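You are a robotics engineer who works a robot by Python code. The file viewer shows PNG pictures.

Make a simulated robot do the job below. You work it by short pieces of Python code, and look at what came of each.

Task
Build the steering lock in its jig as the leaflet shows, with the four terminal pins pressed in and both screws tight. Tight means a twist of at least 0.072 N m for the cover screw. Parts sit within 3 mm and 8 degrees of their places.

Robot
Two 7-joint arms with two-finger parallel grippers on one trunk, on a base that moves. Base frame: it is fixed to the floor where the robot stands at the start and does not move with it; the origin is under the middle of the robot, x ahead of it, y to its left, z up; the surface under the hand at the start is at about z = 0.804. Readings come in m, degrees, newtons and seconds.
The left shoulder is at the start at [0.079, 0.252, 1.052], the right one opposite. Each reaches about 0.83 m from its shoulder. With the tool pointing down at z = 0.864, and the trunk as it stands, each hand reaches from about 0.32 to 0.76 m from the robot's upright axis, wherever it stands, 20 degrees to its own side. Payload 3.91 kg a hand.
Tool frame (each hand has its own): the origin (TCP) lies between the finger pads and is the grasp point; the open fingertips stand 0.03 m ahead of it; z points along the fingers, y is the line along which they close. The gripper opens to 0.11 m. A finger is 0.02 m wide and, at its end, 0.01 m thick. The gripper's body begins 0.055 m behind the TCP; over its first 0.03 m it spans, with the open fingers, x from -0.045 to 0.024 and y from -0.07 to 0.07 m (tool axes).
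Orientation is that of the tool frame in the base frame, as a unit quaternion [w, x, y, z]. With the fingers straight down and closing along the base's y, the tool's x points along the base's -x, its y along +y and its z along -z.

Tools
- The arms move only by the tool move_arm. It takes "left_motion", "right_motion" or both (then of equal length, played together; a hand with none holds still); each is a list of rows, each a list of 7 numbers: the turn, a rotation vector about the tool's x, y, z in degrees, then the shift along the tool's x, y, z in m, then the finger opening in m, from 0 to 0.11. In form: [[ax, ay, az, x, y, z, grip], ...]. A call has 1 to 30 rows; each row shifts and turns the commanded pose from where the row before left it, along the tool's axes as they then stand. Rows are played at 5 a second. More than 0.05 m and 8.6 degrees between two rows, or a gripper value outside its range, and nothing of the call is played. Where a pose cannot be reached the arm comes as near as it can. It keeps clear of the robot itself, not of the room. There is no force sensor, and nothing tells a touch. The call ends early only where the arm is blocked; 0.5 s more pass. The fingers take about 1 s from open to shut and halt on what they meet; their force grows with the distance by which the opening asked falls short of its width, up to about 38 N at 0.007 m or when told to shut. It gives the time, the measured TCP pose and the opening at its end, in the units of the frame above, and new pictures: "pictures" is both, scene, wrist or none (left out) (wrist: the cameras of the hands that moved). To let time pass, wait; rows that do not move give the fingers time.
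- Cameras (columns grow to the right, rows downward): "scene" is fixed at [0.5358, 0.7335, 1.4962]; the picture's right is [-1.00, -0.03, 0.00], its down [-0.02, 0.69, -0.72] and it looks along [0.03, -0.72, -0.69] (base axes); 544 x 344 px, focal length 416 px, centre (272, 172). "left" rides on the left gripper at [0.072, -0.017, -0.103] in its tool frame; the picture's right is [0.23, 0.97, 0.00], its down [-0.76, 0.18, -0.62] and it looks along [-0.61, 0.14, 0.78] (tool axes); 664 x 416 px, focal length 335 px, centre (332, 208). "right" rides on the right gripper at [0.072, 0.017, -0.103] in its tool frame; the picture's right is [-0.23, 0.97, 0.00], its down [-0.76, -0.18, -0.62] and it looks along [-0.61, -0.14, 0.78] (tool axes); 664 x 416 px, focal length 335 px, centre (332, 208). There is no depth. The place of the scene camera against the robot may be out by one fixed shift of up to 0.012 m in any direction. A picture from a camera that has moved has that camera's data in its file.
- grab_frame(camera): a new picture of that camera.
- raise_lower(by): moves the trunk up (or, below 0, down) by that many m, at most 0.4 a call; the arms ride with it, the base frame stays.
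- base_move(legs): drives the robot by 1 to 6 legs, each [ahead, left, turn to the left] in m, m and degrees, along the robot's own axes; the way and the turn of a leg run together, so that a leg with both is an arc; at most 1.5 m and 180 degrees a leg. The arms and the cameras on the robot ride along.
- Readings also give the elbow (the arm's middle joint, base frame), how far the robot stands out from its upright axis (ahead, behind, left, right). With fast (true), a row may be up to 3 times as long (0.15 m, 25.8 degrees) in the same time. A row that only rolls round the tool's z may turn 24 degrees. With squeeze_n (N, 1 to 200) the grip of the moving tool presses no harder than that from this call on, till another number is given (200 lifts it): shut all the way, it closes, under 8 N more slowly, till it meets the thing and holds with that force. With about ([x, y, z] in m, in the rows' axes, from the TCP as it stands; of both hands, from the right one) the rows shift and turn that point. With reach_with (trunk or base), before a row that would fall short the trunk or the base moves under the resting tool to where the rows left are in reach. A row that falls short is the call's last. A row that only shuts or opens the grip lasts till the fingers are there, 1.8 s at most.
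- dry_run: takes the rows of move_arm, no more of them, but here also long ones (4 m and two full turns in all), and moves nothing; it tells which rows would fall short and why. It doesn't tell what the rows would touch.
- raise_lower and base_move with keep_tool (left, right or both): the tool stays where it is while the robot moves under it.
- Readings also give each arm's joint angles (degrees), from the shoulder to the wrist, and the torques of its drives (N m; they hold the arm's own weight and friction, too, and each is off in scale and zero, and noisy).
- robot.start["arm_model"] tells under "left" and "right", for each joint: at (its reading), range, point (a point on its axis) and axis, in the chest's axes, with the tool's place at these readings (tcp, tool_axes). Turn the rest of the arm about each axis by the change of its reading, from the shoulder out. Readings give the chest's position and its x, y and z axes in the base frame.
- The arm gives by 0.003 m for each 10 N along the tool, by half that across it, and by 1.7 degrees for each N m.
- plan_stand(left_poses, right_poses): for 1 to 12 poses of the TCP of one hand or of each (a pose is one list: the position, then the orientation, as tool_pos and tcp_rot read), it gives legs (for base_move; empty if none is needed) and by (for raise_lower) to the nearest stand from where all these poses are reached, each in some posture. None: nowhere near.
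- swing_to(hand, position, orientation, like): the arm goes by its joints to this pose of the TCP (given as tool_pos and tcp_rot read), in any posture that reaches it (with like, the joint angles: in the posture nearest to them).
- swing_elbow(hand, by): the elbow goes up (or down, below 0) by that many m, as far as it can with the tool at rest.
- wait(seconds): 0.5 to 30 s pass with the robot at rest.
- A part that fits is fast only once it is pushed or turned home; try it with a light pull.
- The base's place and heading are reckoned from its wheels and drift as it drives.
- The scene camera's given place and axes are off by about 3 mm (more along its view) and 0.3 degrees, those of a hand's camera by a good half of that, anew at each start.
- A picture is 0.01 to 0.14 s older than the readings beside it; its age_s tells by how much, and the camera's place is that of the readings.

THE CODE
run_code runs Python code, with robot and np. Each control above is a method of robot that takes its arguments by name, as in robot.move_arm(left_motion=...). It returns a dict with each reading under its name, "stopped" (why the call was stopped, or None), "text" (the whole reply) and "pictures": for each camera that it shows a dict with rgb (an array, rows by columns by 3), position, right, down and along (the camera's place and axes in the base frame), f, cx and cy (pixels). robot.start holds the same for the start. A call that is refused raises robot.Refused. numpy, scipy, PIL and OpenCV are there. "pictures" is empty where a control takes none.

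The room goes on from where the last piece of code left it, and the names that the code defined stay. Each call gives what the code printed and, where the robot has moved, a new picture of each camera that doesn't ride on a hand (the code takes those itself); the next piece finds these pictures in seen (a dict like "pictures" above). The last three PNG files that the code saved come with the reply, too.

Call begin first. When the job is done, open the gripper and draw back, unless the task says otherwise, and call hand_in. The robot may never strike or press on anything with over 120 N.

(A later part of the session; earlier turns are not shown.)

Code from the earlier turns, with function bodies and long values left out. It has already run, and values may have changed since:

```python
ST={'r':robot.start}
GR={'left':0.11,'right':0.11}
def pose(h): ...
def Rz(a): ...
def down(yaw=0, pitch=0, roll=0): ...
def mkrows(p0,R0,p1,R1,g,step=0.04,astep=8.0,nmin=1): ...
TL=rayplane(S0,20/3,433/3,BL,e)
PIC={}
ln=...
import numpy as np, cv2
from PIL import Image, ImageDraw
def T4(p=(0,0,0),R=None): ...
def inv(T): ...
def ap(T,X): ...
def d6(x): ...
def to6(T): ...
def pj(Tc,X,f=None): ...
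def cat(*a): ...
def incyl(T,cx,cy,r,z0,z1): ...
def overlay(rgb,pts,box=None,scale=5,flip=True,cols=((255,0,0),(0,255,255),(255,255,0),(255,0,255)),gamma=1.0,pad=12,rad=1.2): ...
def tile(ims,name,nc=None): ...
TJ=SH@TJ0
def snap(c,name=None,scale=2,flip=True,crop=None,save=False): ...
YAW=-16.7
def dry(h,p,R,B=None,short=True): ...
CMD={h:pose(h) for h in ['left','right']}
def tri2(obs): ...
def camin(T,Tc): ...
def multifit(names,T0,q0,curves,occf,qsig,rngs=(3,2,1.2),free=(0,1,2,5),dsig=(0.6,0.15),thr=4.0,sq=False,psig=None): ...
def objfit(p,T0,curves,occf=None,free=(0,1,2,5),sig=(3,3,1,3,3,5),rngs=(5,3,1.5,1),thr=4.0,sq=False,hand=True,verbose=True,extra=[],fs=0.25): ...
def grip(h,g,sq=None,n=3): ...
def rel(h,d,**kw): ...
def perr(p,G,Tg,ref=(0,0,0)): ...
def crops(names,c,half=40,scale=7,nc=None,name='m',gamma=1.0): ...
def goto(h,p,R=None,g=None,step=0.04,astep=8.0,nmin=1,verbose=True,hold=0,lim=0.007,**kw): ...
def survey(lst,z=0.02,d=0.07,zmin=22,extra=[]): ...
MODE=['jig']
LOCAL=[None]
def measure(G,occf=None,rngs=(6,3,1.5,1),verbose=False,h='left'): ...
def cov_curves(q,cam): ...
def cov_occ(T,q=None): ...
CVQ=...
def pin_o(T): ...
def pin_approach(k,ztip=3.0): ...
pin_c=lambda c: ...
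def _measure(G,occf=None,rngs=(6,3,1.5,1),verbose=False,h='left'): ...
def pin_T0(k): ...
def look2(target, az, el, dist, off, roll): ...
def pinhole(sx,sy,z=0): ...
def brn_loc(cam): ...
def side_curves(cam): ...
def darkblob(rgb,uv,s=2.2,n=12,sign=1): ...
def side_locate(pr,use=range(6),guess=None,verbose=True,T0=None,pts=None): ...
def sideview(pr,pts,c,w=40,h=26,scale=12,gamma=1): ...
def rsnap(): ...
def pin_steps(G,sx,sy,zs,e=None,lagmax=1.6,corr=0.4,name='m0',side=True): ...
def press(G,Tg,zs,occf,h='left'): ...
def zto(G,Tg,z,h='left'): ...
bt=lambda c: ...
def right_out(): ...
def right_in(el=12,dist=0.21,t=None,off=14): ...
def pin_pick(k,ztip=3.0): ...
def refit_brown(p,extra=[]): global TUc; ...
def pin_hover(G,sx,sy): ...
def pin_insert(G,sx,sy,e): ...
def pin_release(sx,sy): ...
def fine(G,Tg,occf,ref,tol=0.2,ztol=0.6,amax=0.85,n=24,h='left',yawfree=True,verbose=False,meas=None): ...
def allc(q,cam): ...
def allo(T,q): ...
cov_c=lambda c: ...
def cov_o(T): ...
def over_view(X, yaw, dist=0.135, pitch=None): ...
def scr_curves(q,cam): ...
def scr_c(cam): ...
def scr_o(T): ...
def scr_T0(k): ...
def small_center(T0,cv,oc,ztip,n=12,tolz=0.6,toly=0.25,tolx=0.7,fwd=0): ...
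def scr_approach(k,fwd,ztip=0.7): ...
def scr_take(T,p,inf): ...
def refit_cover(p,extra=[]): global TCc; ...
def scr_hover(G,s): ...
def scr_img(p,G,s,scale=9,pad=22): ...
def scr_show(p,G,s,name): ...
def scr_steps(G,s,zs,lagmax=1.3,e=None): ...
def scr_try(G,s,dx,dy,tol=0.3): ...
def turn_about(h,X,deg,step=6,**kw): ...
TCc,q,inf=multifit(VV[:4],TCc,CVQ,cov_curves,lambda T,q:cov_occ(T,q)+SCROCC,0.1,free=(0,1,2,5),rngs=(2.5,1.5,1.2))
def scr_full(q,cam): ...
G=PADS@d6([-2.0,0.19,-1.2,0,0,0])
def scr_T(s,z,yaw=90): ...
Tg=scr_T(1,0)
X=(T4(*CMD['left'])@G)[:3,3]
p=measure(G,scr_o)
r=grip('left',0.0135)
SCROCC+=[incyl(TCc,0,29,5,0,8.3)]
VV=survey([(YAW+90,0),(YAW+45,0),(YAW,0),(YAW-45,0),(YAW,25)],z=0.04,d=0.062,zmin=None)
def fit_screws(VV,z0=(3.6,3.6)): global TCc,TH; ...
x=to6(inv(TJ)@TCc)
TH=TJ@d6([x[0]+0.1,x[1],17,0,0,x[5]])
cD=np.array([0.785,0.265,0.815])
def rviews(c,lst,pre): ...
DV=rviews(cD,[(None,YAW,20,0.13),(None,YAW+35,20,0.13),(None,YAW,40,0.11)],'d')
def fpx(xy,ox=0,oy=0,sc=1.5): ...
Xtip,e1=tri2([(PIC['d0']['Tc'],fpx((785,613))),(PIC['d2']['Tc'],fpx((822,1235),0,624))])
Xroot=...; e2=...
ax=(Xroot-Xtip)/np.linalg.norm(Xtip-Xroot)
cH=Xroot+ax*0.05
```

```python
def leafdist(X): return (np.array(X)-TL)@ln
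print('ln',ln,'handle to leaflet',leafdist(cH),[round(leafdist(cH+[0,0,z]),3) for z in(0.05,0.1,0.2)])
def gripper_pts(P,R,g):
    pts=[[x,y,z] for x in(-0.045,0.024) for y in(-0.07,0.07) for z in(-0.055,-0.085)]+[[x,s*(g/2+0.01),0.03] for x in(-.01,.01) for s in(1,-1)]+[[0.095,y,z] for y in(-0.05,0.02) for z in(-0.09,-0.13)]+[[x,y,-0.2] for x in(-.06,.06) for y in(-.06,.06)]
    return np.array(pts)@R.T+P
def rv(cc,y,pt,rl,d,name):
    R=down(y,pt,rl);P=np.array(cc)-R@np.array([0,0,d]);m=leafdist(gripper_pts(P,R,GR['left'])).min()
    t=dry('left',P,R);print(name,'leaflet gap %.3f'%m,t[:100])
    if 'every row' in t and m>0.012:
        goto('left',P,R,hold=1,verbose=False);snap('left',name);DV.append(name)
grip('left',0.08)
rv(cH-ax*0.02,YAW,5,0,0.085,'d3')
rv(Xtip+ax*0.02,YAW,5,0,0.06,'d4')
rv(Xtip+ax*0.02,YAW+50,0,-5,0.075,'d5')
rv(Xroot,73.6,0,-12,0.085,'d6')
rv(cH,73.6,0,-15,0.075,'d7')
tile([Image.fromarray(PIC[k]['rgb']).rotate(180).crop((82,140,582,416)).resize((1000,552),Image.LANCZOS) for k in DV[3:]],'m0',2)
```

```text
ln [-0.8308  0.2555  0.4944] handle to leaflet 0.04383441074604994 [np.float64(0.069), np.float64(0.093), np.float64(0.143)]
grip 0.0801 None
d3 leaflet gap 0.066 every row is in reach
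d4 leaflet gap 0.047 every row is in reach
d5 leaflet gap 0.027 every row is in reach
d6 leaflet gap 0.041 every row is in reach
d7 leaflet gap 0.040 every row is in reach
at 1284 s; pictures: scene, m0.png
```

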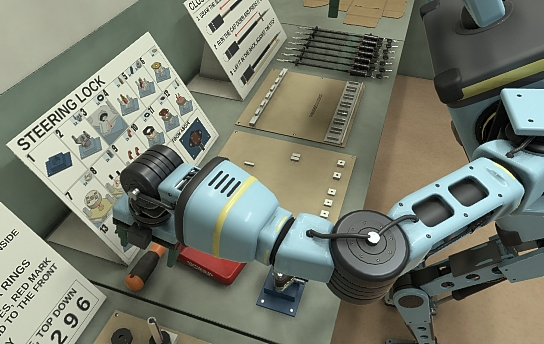

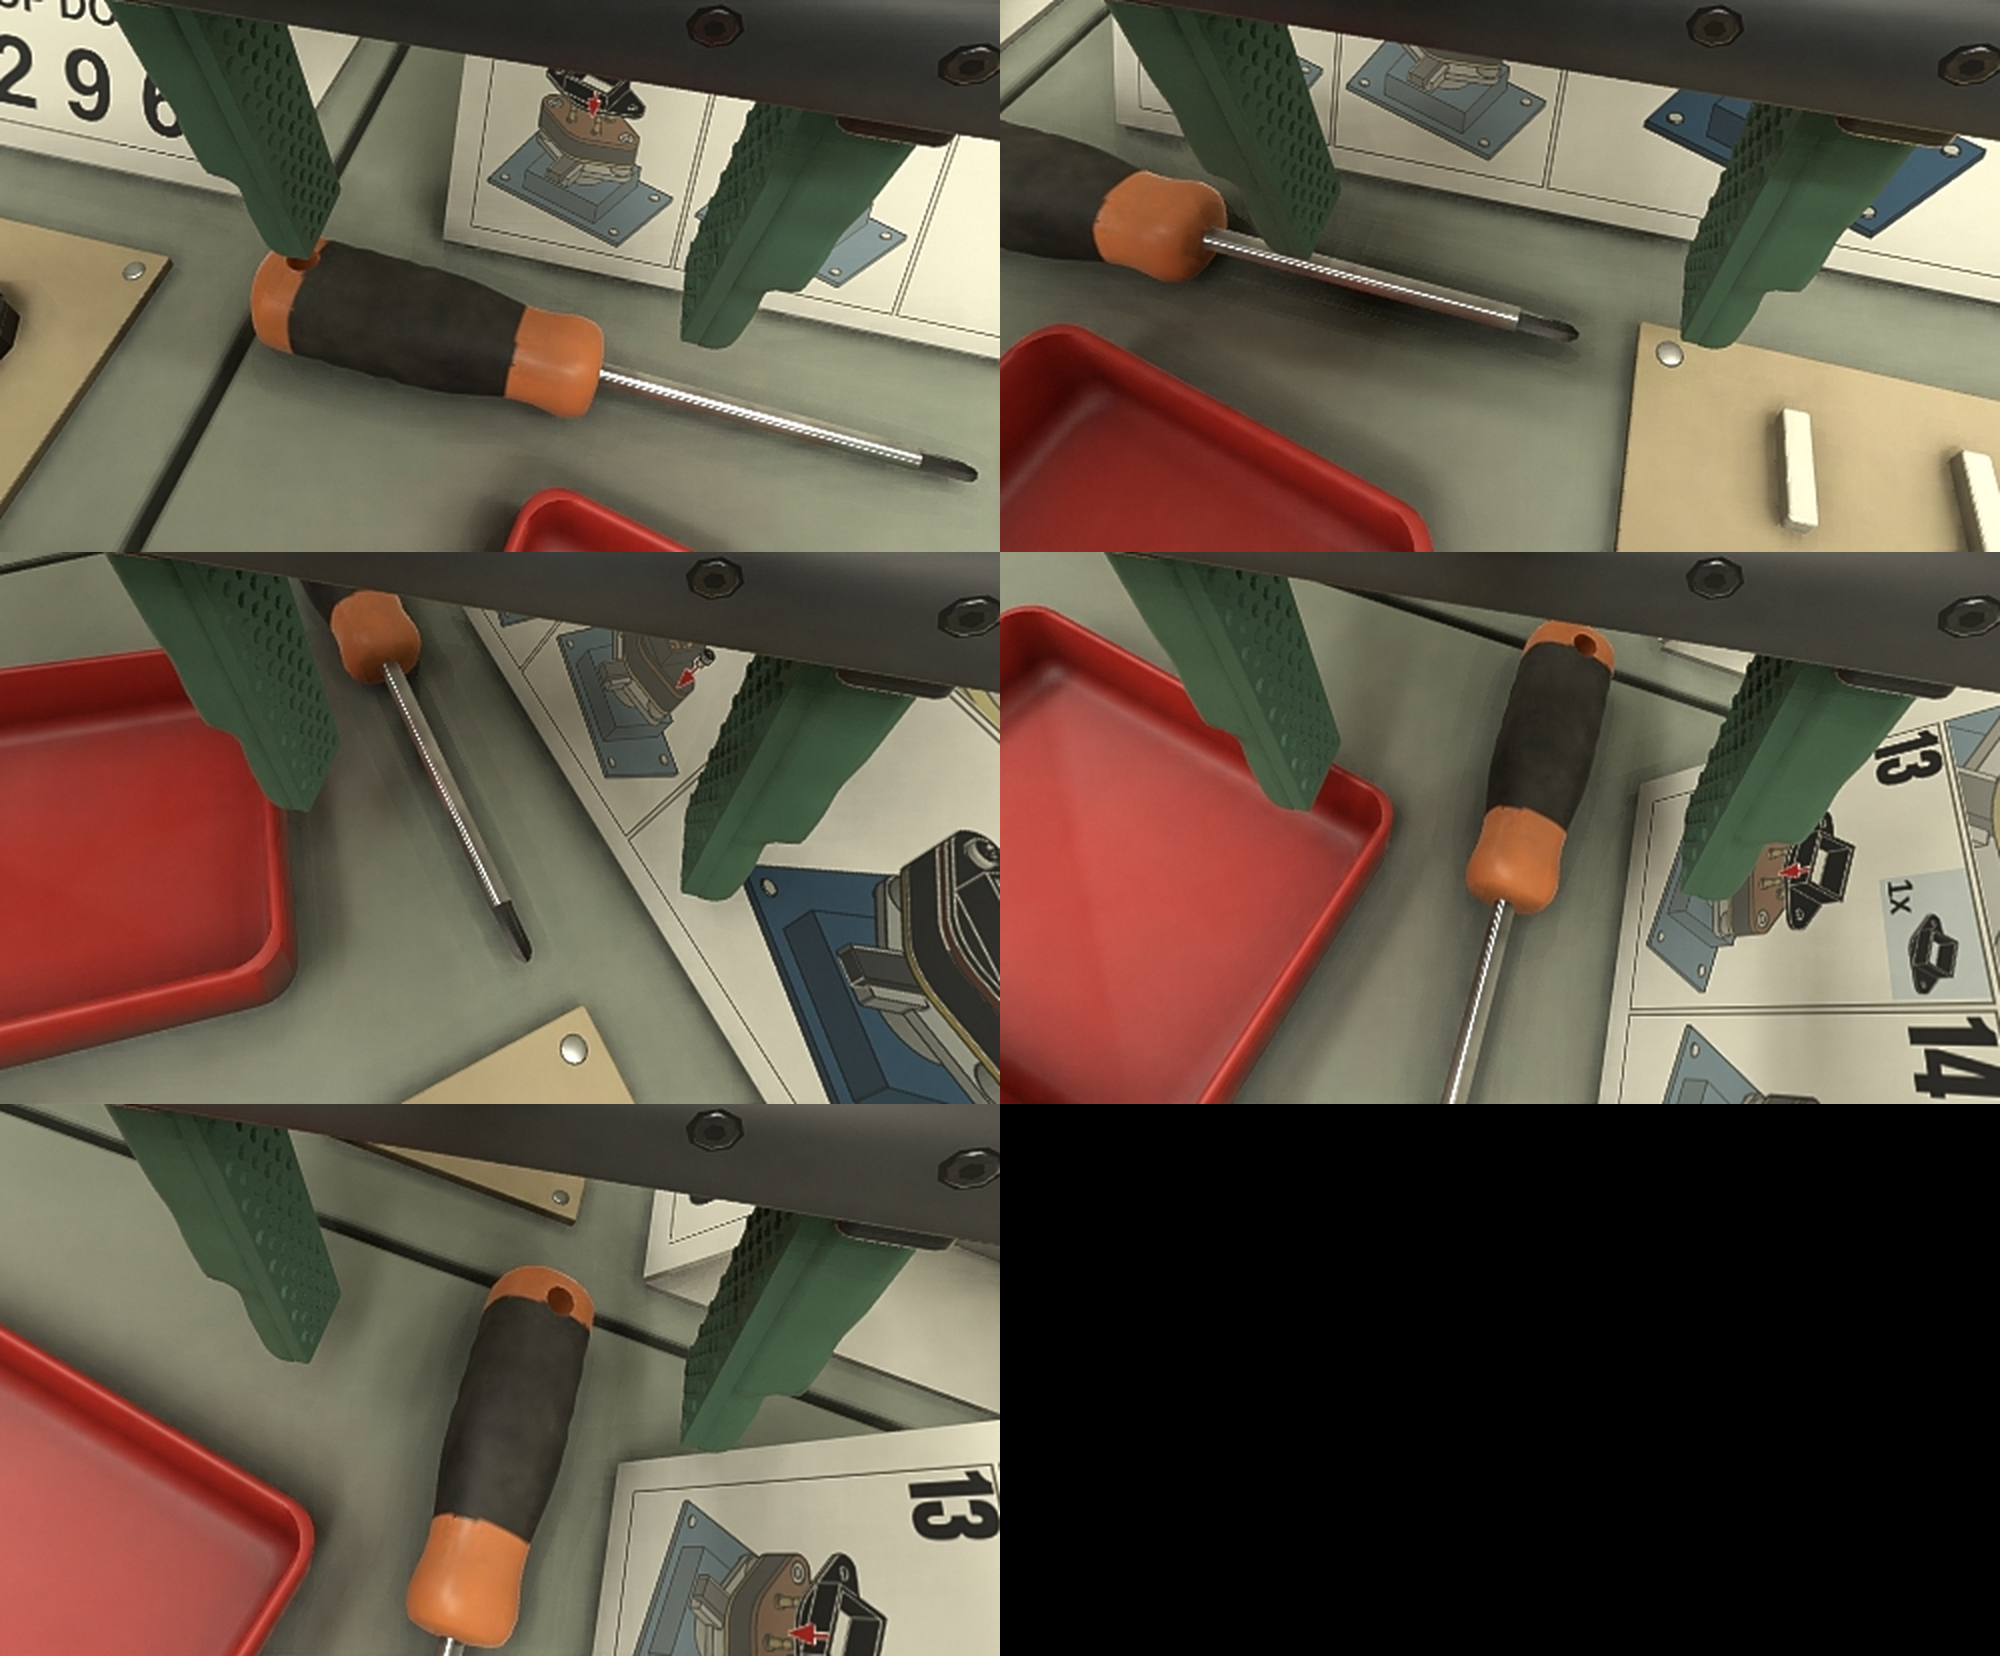

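```python
from scipy.interpolate import CubicSpline, PchipInterpolator
def cpx(xy,k): return np.array([664-(82+(xy[0]-1000*(k%2))/2),416-(140+(xy[1]-552*(k//2))/2)])
Xtip,e1=tri2([(PIC[n]['Tc'],cpx(xy,k)) for n,xy,k in [('d3',(978,475),0),('d4',(1579,334),1),('d5',(529,961),2)]])
Xroot,e2=tri2([(PIC[n]['Tc'],cpx(xy,k)) for n,xy,k in [('d3',(601,377),0),('d4',(1205,240),1),('d5',(391,669),2),('d6',(1507,903),3),('d7',(451,1641),4)]])
print(Xtip,e1,Xroot,e2,np.linalg.norm(Xtip-Xroot))
az=(Xtip-Xroot)/np.linalg.norm(Xtip-Xroot);ay=np.cross(az,[0,0,1.]);ay/=np.linalg.norm(ay);axx=np.cross(ay,az)
TD0=T4(Xroot,np.stack([axx,ay,az],1));print(TD0)   # x up, z to the tip
ZS=np.array([-100,-93,-85,-70,-55,-42,-30,-22,-14,-7,-2.])
def revsil(zs,rs,drs,cam):
    rho=np.hypot(cam[0],cam[1]);ph=np.arctan2(cam[1],cam[0]);out=[]
    def P(z,r,dr,s):
        a=ph+s*np.arccos(np.clip((r-dr*(z-cam[2]))/rho,-1,1));return np.stack([r*np.cos(a),r*np.sin(a),z],1)
    for s in(1,-1): out.append(np.stack([P(zs,rs,drs,s),P(zs+0.1,rs+0.1*drs,drs,s)],1)*1e-3)
    return cat(*out)
def drv_curves(q,cam,handle=True,z0=6,z1=84,n=26):
    z=np.linspace(z0,z1,n);c=[revsil(z,z*0+q[0],z*0,cam)]
    if handle:
        f=CubicSpline(ZS,q[1:1+len(ZS)],bc_type='natural');z=np.linspace(-98,-3,40);c.append(revsil(z,f(z),f(z,1),cam))
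    return cat(*c)
q0=np.array([3.1,12,15,16,16.5,16,14,11.7,11,12,13,11.5])
TD,DQ,inf=multifit(['d0','d1','d2','d3','d4','d5','d6','d7'],TD0,q0,drv_curves,lambda T,q:[],2.0,free=(0,1,3,4),rngs=(5,3,2),dsig=(0.8,0.25))
print(DQ,to6(inv(TD0)@TD),inf['dev'].round(2))
names=['d0','d1','d2','d3','d4','d5','d6','d7']
tile([overlay(PIC[k]['rgb'],[inf['uv'][i]],scale=2.4) for i,k in enumerate(names) if i in(3,4,6,7)],'m0',2)
```

```text
[0.7414 0.146  0.8054] [[-1.2 -0.2]
 [ 1.9 -0.9]
 [-1.4 -0.2]] [0.7719 0.2441 0.8096] [[ 1.6  1.2]
 [-0.1 -0.3]
 [-0.6  0.7]
 [ 2.  -0. ]
 [-0.1 -2.1]] 0.10280099323789552
[[-0.0121 -0.9549 -0.2967  0.7719]
 [-0.0388  0.2969 -0.9541  0.2441]
 [ 0.9992  0.     -0.0406  0.8096]
 [ 0.      0.      0.      1.    ]]
fit n [131, 94, 127, 127, 114, 58, 94, 80] mad 0.30
[ 1.0947 11.1535 15.8767 16.5623 16.518  16.2843 15.9038 13.8836 12.6169 12.6917 13.4612 12.2399] [ 2.6532  0.4793  0.     -0.1229 -0.6574 -0.    ] [[ 0.29 -0.77 -0.94 -0.12  0.05 -0.11]
 [ 1.34  0.99 -1.11  0.02 -0.01  0.14]
 [-4.31 -1.18  3.29  0.4  -0.16  0.29]
 [ 1.24 -0.91 -2.37 -0.24  0.09 -0.03]
 [ 1.36  2.41 -0.68 -0.28  0.07  0.3 ]
 [ 0.85  0.9   0.03  0.24 -0.03 -0.79]
 [-0.57 -1.15  1.37  0.09 -0.05  0.49]
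 [-0.69 -1.92  0.33 -0.1   0.04 -0.3 ]]
at 1284 s; pictures: m0.png
```

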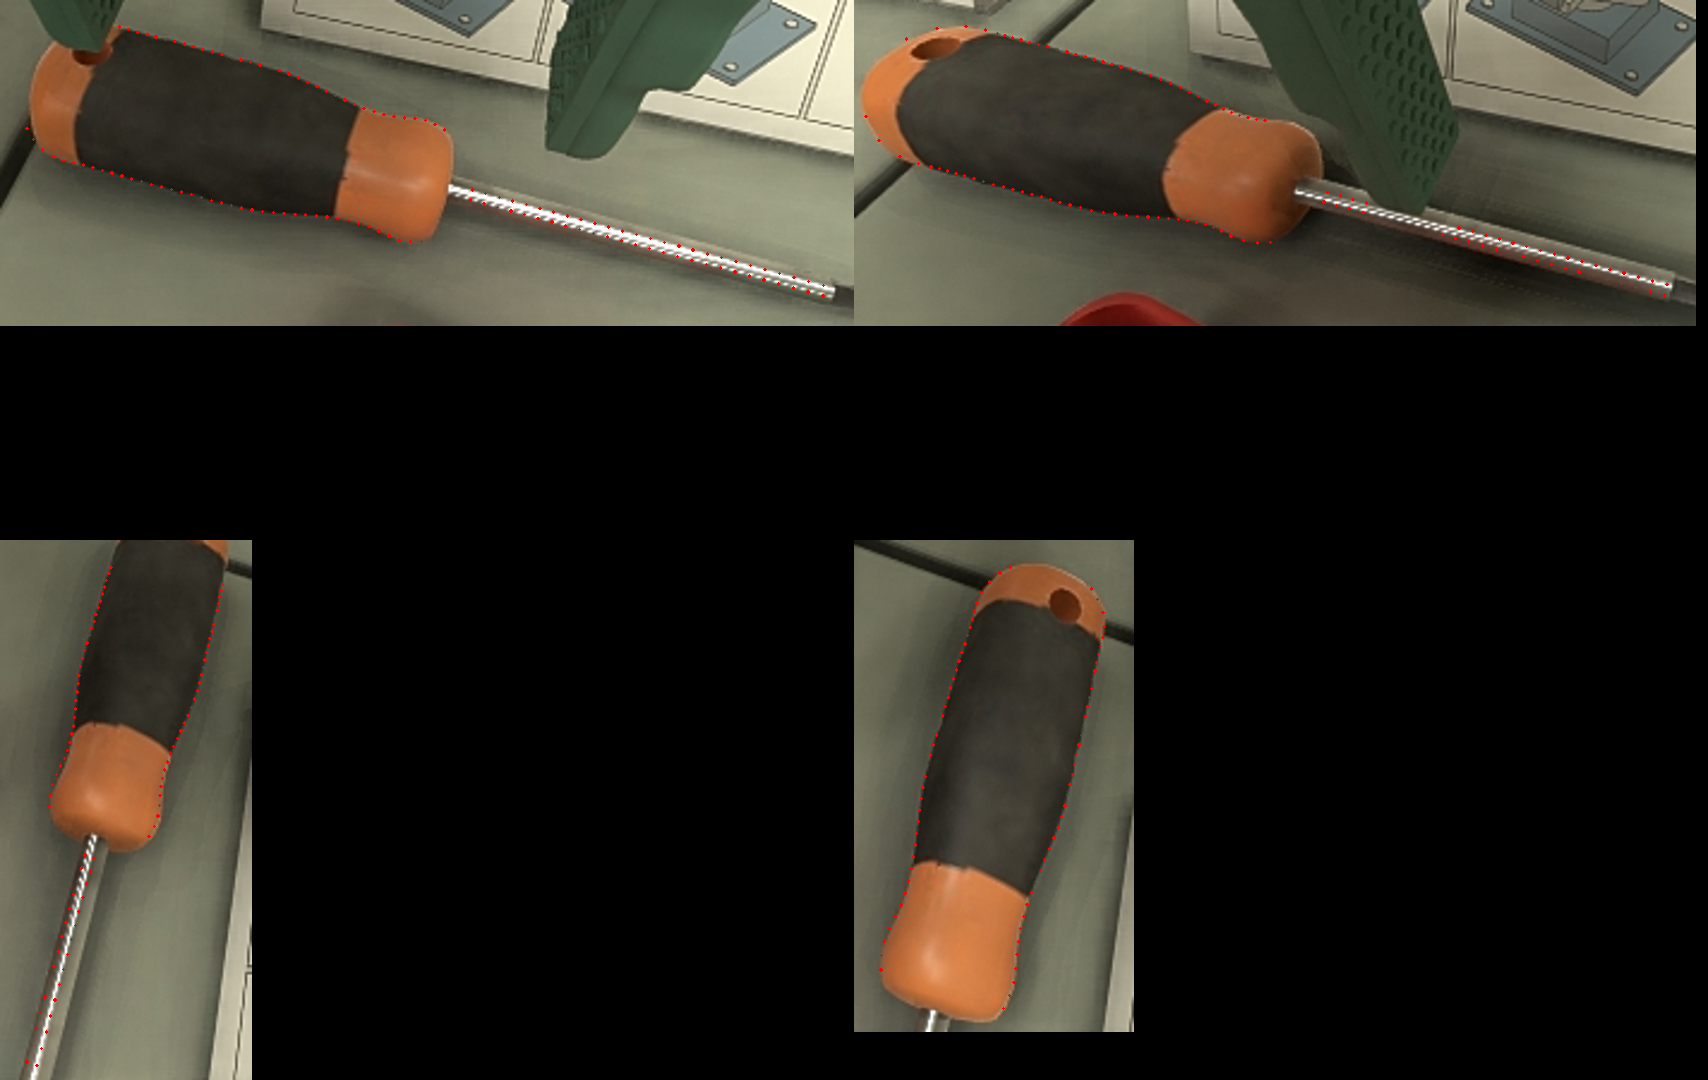

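```python
DQ[0]=3.1
def dry2(h,P,R,like=None):
    t=robot.dry_run(**{h+'_motion':mkrows(*CMD[h],P,R,GR[h],step=0.1,astep=15)})['text']
    return 'OK' if 'every row' in t else t[t.find('(row'):][:150].replace('\n',' ')
goto('left',[0.66,0.22,0.96],down(50),verbose=False);print(ST['r']['left_joint angles'])
goto('left',[0.54,0.16,1.0],down(20),verbose=False);print(ST['r']['left_joint angles'])
for X in ([0.50,0.03,1.0],[0.56,0.03,1.0]):
    for azl in(-90,-70,-50):
        print(X,'L',azl,dry2('left',np.array(X)+[0,0,0.047],down(azl,90)))
    for azr in(110,90,70,50):
        print(X,'R below',azr,dry2('right',np.array(X),down(azr,90)))
        print(X,'R top  ',azr,dry2('right',np.array(X),down(azr,90)@Rz(179)))
```

```text
[124.6, 46.1, -76.5, 84.2, 89.6, -104.7, 96.1]
[135.7, 49.7, -81.2, 110.3, 104.2, -103.8, 91.3]
[0.5, 0.03, 1.0] L -90 OK
[0.5, 0.03, 1.0] L -70 OK
[0.5, 0.03, 1.0] L -50 (row 5: joint 4 at its end (1 is at the shoulder); short by 0.006 m and 4.0 degrees; the last pose is in reach with the trunk moved by 0.1 m; with rea
[0.5, 0.03, 1.0] R below 110 (row 7: joint 7 at its end (1 is at the shoulder); short by 0.003 m and 2.0 degrees; another posture of the arm reaches the last pose; with reach_with
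[0.5, 0.03, 1.0] R top   110 OK
[0.5, 0.03, 1.0] R below 90 (row 8: joint 7 at its end (1 is at the shoulder); short by 0.019 m and 9.0 degrees; another posture of the arm reaches the last pose; with reach_with
[0.5, 0.03, 1.0] R top   90 OK
[0.5, 0.03, 1.0] R below 70 OK
[0.5, 0.03, 1.0] R top   70 OK
[0.5, 0.03, 1.0] R below 50 OK
[0.5, 0.03, 1.0] R top   50 OK
[0.56, 0.03, 1.0] L -90 OK
[0.56, 0.03, 1.0] L -70 OK
[0.56, 0.03, 1.0] L -50 OK
[0.56, 0.03, 1.0] R below 110 (row 7: joint 7 at its end (1 is at the shoulder); short by 0.013 m and 6.0 degrees; another posture of the arm reaches the last pose; with reach_with
[0.56, 0.03, 1.0] R top   110 OK
[0.56, 0.03, 1.0] R below 90 (row 7: joint 7 at its end (1 is at the shoulder); short by 0.004 m and 2.0 degrees; another posture of the arm reaches the last pose; with reach_with
[0.56, 0.03, 1.0] R top   90 OK
[0.56, 0.03, 1.0] R below 70 OK
[0.56, 0.03, 1.0] R top   70 OK
[0.56, 0.03, 1.0] R below 50 OK
[0.56, 0.03, 1.0] R top   50 OK
at 1287 s; pictures: scene
```

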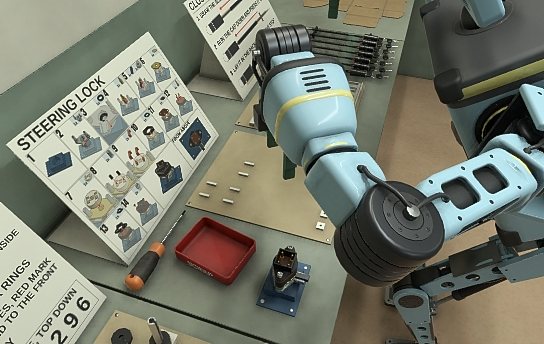

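```python
XH=np.array([0.55,0.03,0.995])      # the neck of the handle (driver z=-15), held by the right hand
AZL,AZR=-80,100
RL_H=down(AZL,90);RR_H=down(AZR,90)@Rz(180)
print(dry2('right',XH-RR_H[:,2]*0.12,RR_H@Rz(-1)),dry2('left',XH+[0,0,0.047]-RL_H[:,2]*0.05,RL_H))
goto('left',[0.55,0.13,1.03],down(-30,30),g=0.034,verbose=False);print(ST['r']['left_joint angles'])
goto('left',XH+[0,0,0.047]-RL_H[:,2]*0.012,RL_H,verbose=False);print(ST['r']['left_joint angles'],ST['r']['left_elbow'])
print(dry2('right',XH-RR_H[:,2]*0.12,RR_H))
goto('right',XH-RR_H[:,2]*0.14,RR_H,g=0.05);print(ST['r']['right_joint angles'],ST['r']['right_elbow'])
print(dry2('right',XH-RR_H[:,2]*0.012,RR_H))
```

```text
OK OK
[133.5, 56.3, -74.0, 125.3, 86.6, -86.3, 48.3]
[87.8, 59.1, -49.7, 122.1, 126.7, -23.1, -44.3] [0.3549, 0.477, 0.9587]
OK
right at [ 0.5733 -0.108   0.9947] err mm [-1.  -0.1 -0.3] rot err [-0.32  0.37  0.05] grip 0.0498 t 1294.5
[106.3, 32.3, -74.0, 80.6, -17.4, 62.3, -84.4] [0.3433, -0.4614, 0.978]
OK
at 1294 s; pictures: scene
```

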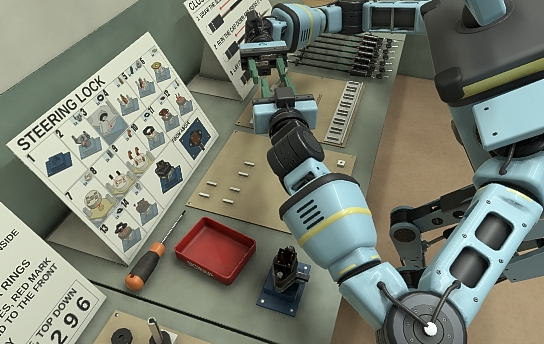

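```python
goto('right',XH-RR_H[:,2]*0.012,RR_H,g=0.028,step=0.025,hold=2);print(ST['r']['right_joint angles'])
pl=snap('left','hl');pr=snap('right','hr')
def finger_pts(T,g): return ap(T,np.array([[0.0007+x,s*g/2,z] for x in(-0.0097,0.0097) for s in(1,-1) for z in(0.03,0.02,0.01,0.0)]))
TR=T4(*CMD['right']);TLf=T4(*CMD['left'])
tile([overlay(pl['rgb'],[pj(pl['Tc'],finger_pts(TR,pr['grip'])),pj(pl['Tc'],finger_pts(TLf,pl['grip']))],box=(180,0,520,260),scale=2.8,rad=2),overlay(pr['rgb'],[pj(pr['Tc'],finger_pts(TR,pr['grip'])),pj(pr['Tc'],finger_pts(TLf,pl['grip']))],box=(160,0,500,260),scale=2.8,rad=2)],'m0')
```

```text
right at [0.5502 0.0177 0.995 ] err mm [-1.9 -0.5  0. ] rot err [-0.16 -0.19 -0.08] grip 0.028 t 1296.1
[108.2, 20.7, -78.6, 84.8, -19.1, 46.0, -83.4]
at 1296 s; pictures: scene, m0.png
```

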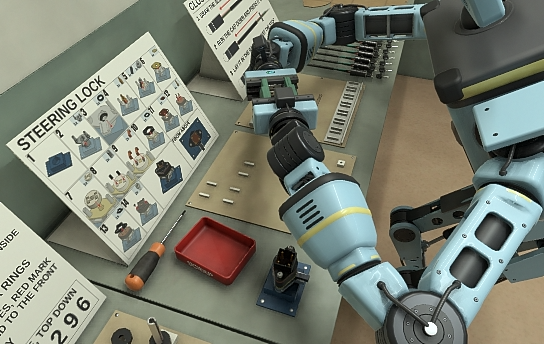

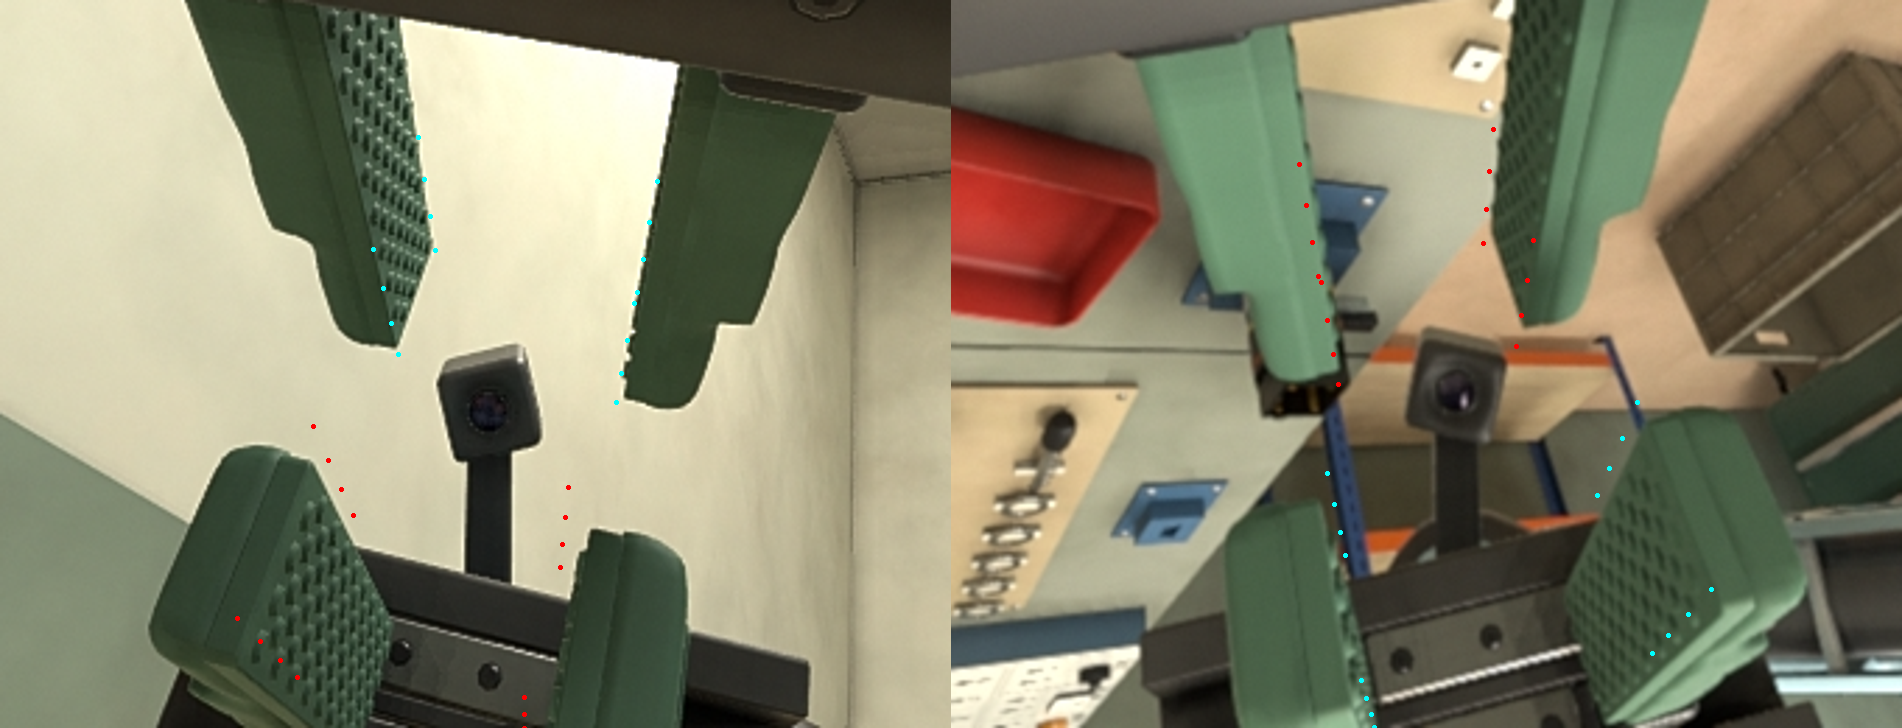

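```python
RL_C=down(AZL,0)
goto('left',XH+[0,0,0.047]-RL_H[:,2]*0.09,RL_H,g=0.05,verbose=False)
for pit,dz,back in[(60,0.10,0.08),(30,0.135,0.045),(0,0.14,0.0)]:
    P=XH+[0,0,dz]-RL_H[:,2]*back;t=dry2('left',P,down(AZL,pit));print(pit,t)
    if t!='OK':break
    goto('left',P,down(AZL,pit),verbose=False);print(ST['r']['left_joint angles'])
print(dry2('left',XH+[0,0,0.057],RL_C))
```

```text
60 OK
[110.3, 64.2, -48.7, 118.5, 116.7, -60.4, -17.0]
30 OK
[131.9, 43.2, -59.1, 103.1, 109.8, -93.7, -4.1]
0 OK
[149.9, 22.8, -80.4, 82.1, 113.4, -112.0, -5.7]
OK
at 1301 s; pictures: scene
```

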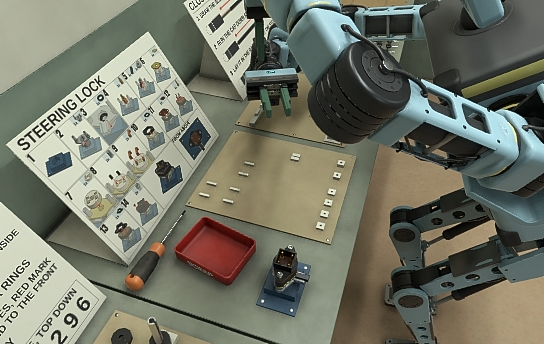

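```python
RSTB=(XH-RR_H[:,2]*0.16,RR_H)
goto('right',*RSTB,g=0.05,verbose=False)
Xs=ap(TCc,[0,0.029,0.18])
goto('left',Xs+[0,0,0.02],down(0),verbose=False);goto('left',Xs,verbose=False,hold=1);print(ST['r']['left_joint angles'],ST['r']['left_elbow'])
for d in(1,-1):
    t=robot.dry_run(left_motion=[[0,0,10*d,0,0,0,0.05]]*28)['text'];print(d,t[:200])
p=snap('left','a');Image.fromarray(p['rgb']).rotate(180).resize((1328,832),Image.LANCZOS).save('m1.png')
MODE[0]='jig';LOCAL[0]=None;p=measure(None,verbose=True);print(p['drd'])
```

```text
[150.2, 71.7, -89.5, 104.9, 105.8, -112.6, 44.7] [0.311, 0.5188, 1.1139]
1 left hand would fall short: row 23, 24, 25, 26, 27, 28 (row 23: joint 6, 7 at its end (1 is at the shoulder); short by 0.002 m and 12.0 degrees; another posture of the arm reaches the last pose; with 
-1 left hand would fall short: row 14, 15, 16, 17, 18, 19, 20, 21, 22, 23, 24, 25, 26, 27, 28 (row 14: joint 1, 7 at its end (1 is at the shoulder); short by 0.001 m and 10.0 degrees; another posture of 
locate [ 0.35 -2.39 -0.56 -0.26 -0.    0.15] n [93] mad 0.10 sd [0.09 0.09 0.31 0.2  0.2  0.06]
[-1.9088 -0.1301  1.7189  0.1497  0.4586  0.1959]
at 1305 s; pictures: scene, m1.png
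```

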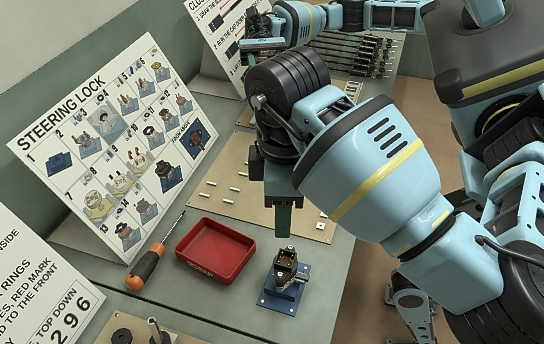

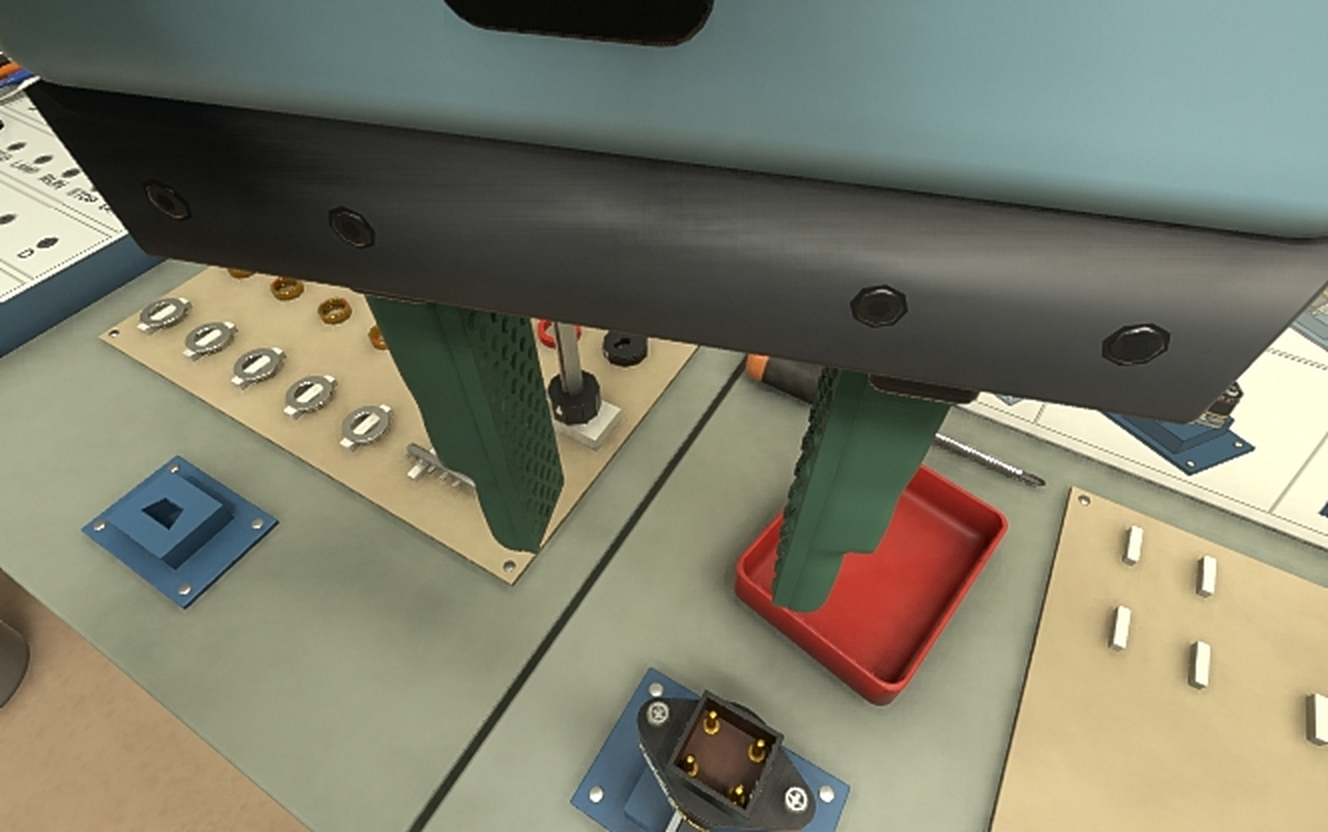

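```python
TD_REST=TD.copy()
def hnd_c(cam,z0=-96,z1=-3,n=44):
    f=CubicSpline(ZS,DQ[1:1+len(ZS)],bc_type='natural');z=np.linspace(z0,z1,n);return revsil(z,f(z),f(z,1),cam)
def perp_tool(TDr,zg=-62,depth=21,roll=0):
    # tool x along the driver (to the tip), tool z = -driver x turned by roll about the axis
    R=TDr[:3,:3]@Rz(roll)@np.array([[0,0,-1.],[0,1,0],[1,0,0]])
    return T4(ap(TDr,[0,0,zg*1e-3])-R@np.array([0.0007,-0.0002,depth*1e-3]),R)
for rl in(6,-6): print(rl,perp_tool(TD,roll=rl)[:3,2],np.linalg.det(perp_tool(TD,roll=rl)[:3,:3]))
ROLL=6 if perp_tool(TD,roll=6)[0,2]>perp_tool(TD,roll=-6)[0,2] else -6
Tt=perp_tool(TD,roll=ROLL)
goto('left',[0.62,0.28,1.0],down(50),g=0.05,verbose=False)
goto('left',Tt[:3,3]+[-0.035,0.005,0.075],Tt[:3,:3],verbose=False)
print(dry2('left',Tt[:3,3]+[0,0,0.035],Tt[:3,:3]),leafdist(gripper_pts(Tt[:3,3],Tt[:3,:3],0.05)).min())
goto('left',Tt[:3,3]+[0,0,0.035],Tt[:3,:3],hold=1);print(ST['r']['left_joint angles'])
p=snap('left','a');T,inf=objfit(p,TD,hnd_c,None,free=(0,1,3),sig=(1.5,3,1,1,1,1),rngs=(6,3,2))
tile([overlay(p['rgb'],[inf['uv']],scale=3,pad=70)],'m0')
```

```text
6 [ 0.1151  0.0182 -0.9932] 1.0
-6 [-0.0844  0.0807 -0.9932] 0.9999999999999997
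OK 0.009696336284558052
left at [0.7844 0.3032 0.8694] err mm [-3.1 -0.4 -1.9] rot err [-0.49 -0.37  0.16] grip 0.0503 t 1309.7
[128.0, 36.0, -101.6, 45.4, 96.2, -80.4, 89.7]
objfit [-3.42 -3.1   0.15] sd [0.25 0.06 0.06] n [76] mad 0.61
at 1310 s; pictures: scene, m0.png
```

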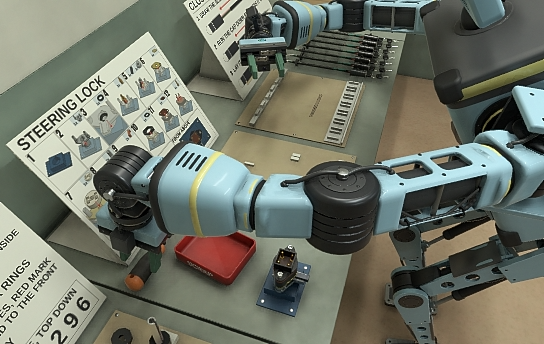

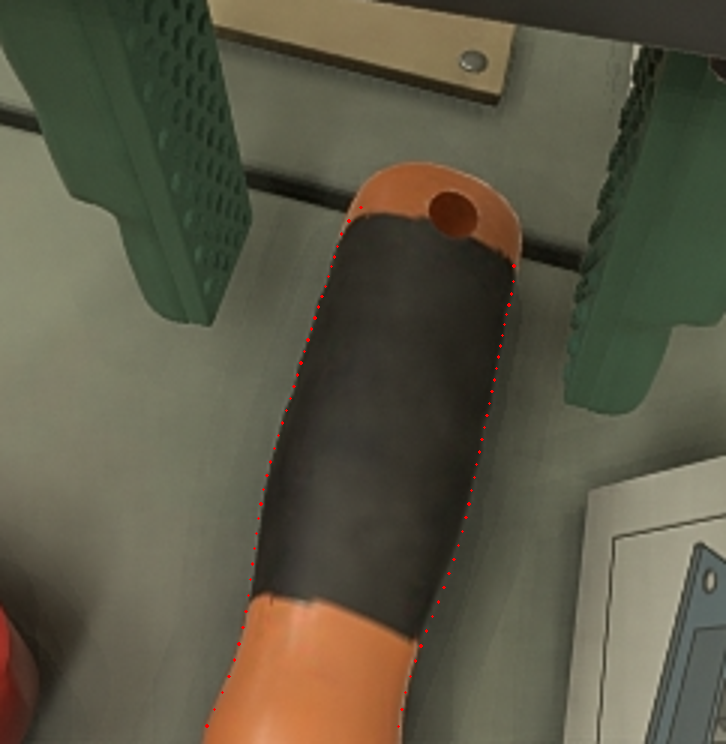

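```python
CMD['left']=(pose('left')[0],CMD['left'][1])
for dz in(20,8,0,0):
    p=snap('left','a');T,inf=objfit(p,TD,hnd_c,None,free=(1,3),sig=(1.5,3,1,1,1,1),rngs=(6,3,2))
    Tt=perp_tool(T,roll=ROLL);print(np.round(to6(inv(Tt)@p['Tt']),2),'read',np.round((p['tp']-CMD['left'][0])*1e3,1))
    goto('left',Tt[:3,3]+[0,0,dz*1e-3],Tt[:3,:3],g=0.046,hold=1,verbose=False,step=0.008)
p=snap('left','a');T,inf=objfit(p,TD,hnd_c,None,free=(1,3),sig=(1.5,3,1,1,1,1),rngs=(6,3,2))
print(np.round(to6(inv(perp_tool(T,roll=ROLL))@p['Tt']),2),'read',np.round((p['tp']-CMD['left'][0])*1e3,1),ST['r']['left_joint torques'])
tile([overlay(p['rgb'],[inf['uv']],scale=3,pad=70)],'m0')
```

```text
objfit [-0.76  0.35] sd [0.05 0.06] n [79] mad 0.89
[ -0.47  -0.27 -33.28  -0.     0.04   0.35] read [0. 0. 0.]
objfit [0.12 0.43] sd [0.05 0.06] n [55] mad 0.40
[ -1.04  -3.06 -19.76   0.     0.01   0.07] read [ 2.1 -2.   2. ]
objfit [0.99 0.05] sd [0.04 0.05] n [57] mad 0.40
[-0.4  -1.28 -7.9  -0.   -0.04 -0.38] read [ 2.9 -1.9  1.4]
objfit [1.22 0.05] sd [0.04 0.05] n [63] mad 0.52
[ 0.   -0.23  0.02  0.   -0.   -0.  ] read [ 3.  -1.5  1.8]
objfit [1.44 0.05] sd [0.04 0.05] n [66] mad 0.48
[ 0.   -0.22  0.02  0.    0.    0.  ] read [ 3.2 -1.6  1.8] [21.92, 1.06, 5.15, 0.08, 0.07, 0.09, -0.09]
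at 1313 s; pictures: scene, m0.png
```

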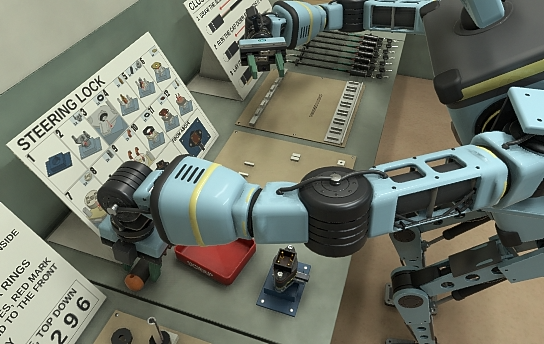

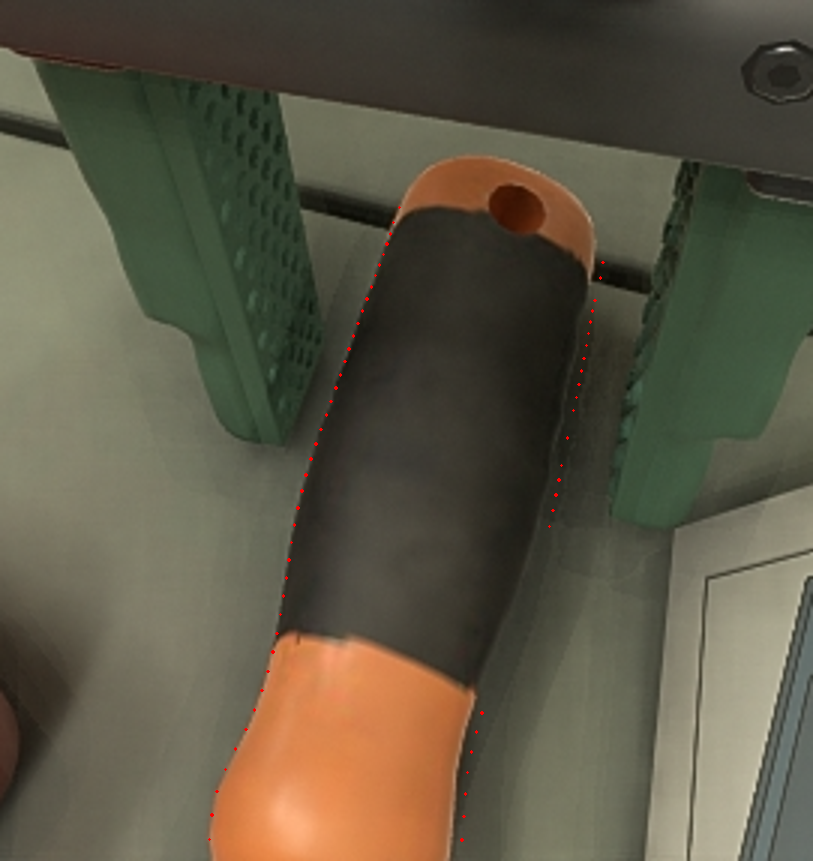

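```python
rel('left',TJ[:3,:3]@[-1,0,-1.5],hold=1,verbose=False)
p0=snap('left','pre');PICK=dict(cmd=T4(*CMD['left']),read=T4(*pose('left')))
SC0=robot.grab_frame(camera='scene')['pictures']['scene']['rgb'].copy()
r=grip('left',0.0,sq=200,n=4)
p1=snap('left','cl')
rel('left',(0,0,8),hold=1,step=0.004,verbose=False)
rel('left',TJ[:3,:3]@[-6,0,25],hold=1,step=0.01,verbose=False)
p2=snap('left','up');print(p2['grip'])
tile([Image.fromarray(q['rgb']).rotate(180).crop((200,150,480,416)).resize((616,585),Image.LANCZOS) for q in(p0,p1,p2)],'m0')
```

```text
grip 0.0332 None
0.0332
at 1316 s; pictures: scene, m0.png
```

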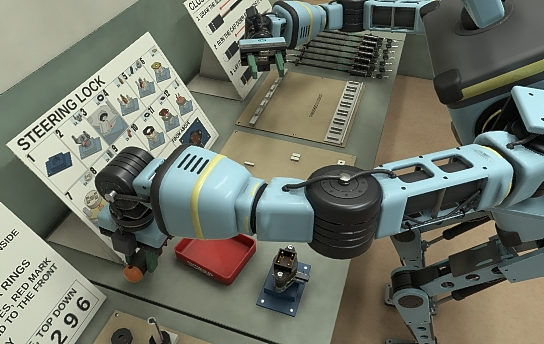

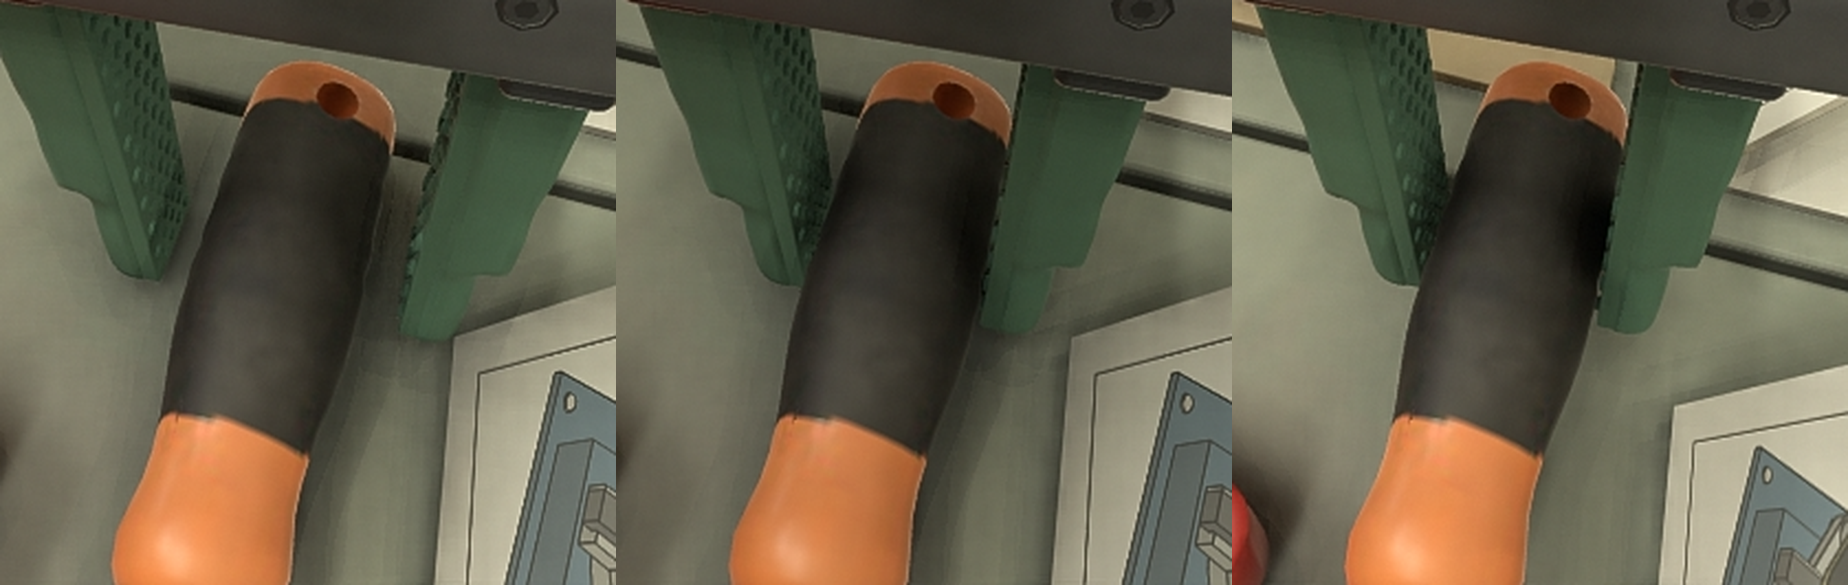

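```python
GDp=inv(PICK['cmd'])@T@d6([0,-0.9,0,0,0,0]);print(np.round(GDp,4))
WAY=[([0.74,0.285,0.93],CMD['left'][1]),([0.65,0.22,1.02],down(60)),([0.59,0.16,1.06],down(10,10)),([0.56,0.12,1.07],down(-35,40)),([0.55,0.06,1.065],down(-65,70))]
for P,R in WAY:
    goto('left',P,R,verbose=False,step=0.025,astep=7);print(ST['r']['left_joint angles'],ST['r']['left_grip_width'])
# driver upright, its z=-15 station at XH
RD_H=RL_H@perp_tool(np.eye(4))[:3,:3].T
TD_H=T4(XH-RD_H@np.array([0,0,-0.015]),RD_H);TL_H=perp_tool(TD_H);print(np.round(TD_H,3),np.round(TL_H,3))
goto('left',TL_H[:3,3],TL_H[:3,:3],hold=1,step=0.02)
goto('right',XH-RR_H[:,2]*0.10,RR_H,g=0.05,hold=1,step=0.025)
pl=snap('left','hl');pr=snap('right','hr')
def axis_pts(T): return ap(T,np.array([[0,0,z*1e-3] for z in(-103,-62,-15,0,50,103)]))
tile([overlay(q['rgb'],[pj(q['Tc'],ap(TD_H,hnd_c(camin(TD_H,q['Tc']))[:,0])),pj(q['Tc'],axis_pts(TD_H))],box=(130,0,530,330),scale=2.4,rad=1.6) for q in(pl,pr)],'m0')
```

```text
[[ 0.      0.      1.      0.0626]
 [-0.1045  0.9945 -0.     -0.002 ]
 [-0.9945 -0.1045  0.      0.0197]
 [ 0.      0.      0.      1.    ]]
[133.9, 43.9, -98.9, 64.9, 93.7, -86.8, 101.3] 0.0328
[144.9, 45.6, -96.2, 81.7, 104.2, -101.1, 105.1] 0.0328
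[149.2, 45.3, -91.0, 100.1, 101.5, -100.7, 73.2] 0.0328
[143.6, 58.8, -82.0, 124.7, 86.7, -74.4, 43.3] 0.0328
[126.5, 66.3, -79.2, 128.6, 87.6, -30.0, 13.0] 0.0327
[[-0.174  0.985 -0.     0.55 ]
 [ 0.985  0.174  0.     0.03 ]
 [ 0.     0.    -1.     0.98 ]
 [ 0.     0.     0.     1.   ]] [[-0.     0.985  0.174  0.547]
 [ 0.     0.174 -0.985  0.051]
 [-1.     0.    -0.     1.043]
 [ 0.     0.     0.     1.   ]]
left at [0.5488 0.0506 1.0474] err mm [ 2.2 -0.1  4.7] rot err [-0.32 -0.26  0.44] grip 0.0327 t 1326.0
right at [ 0.5658 -0.0694  0.9942] err mm [-1.6 -0.9 -0.8] rot err [-0.18  0.04  0.05] grip 0.05 t 1327.0
at 1327 s; pictures: scene, m0.png
```

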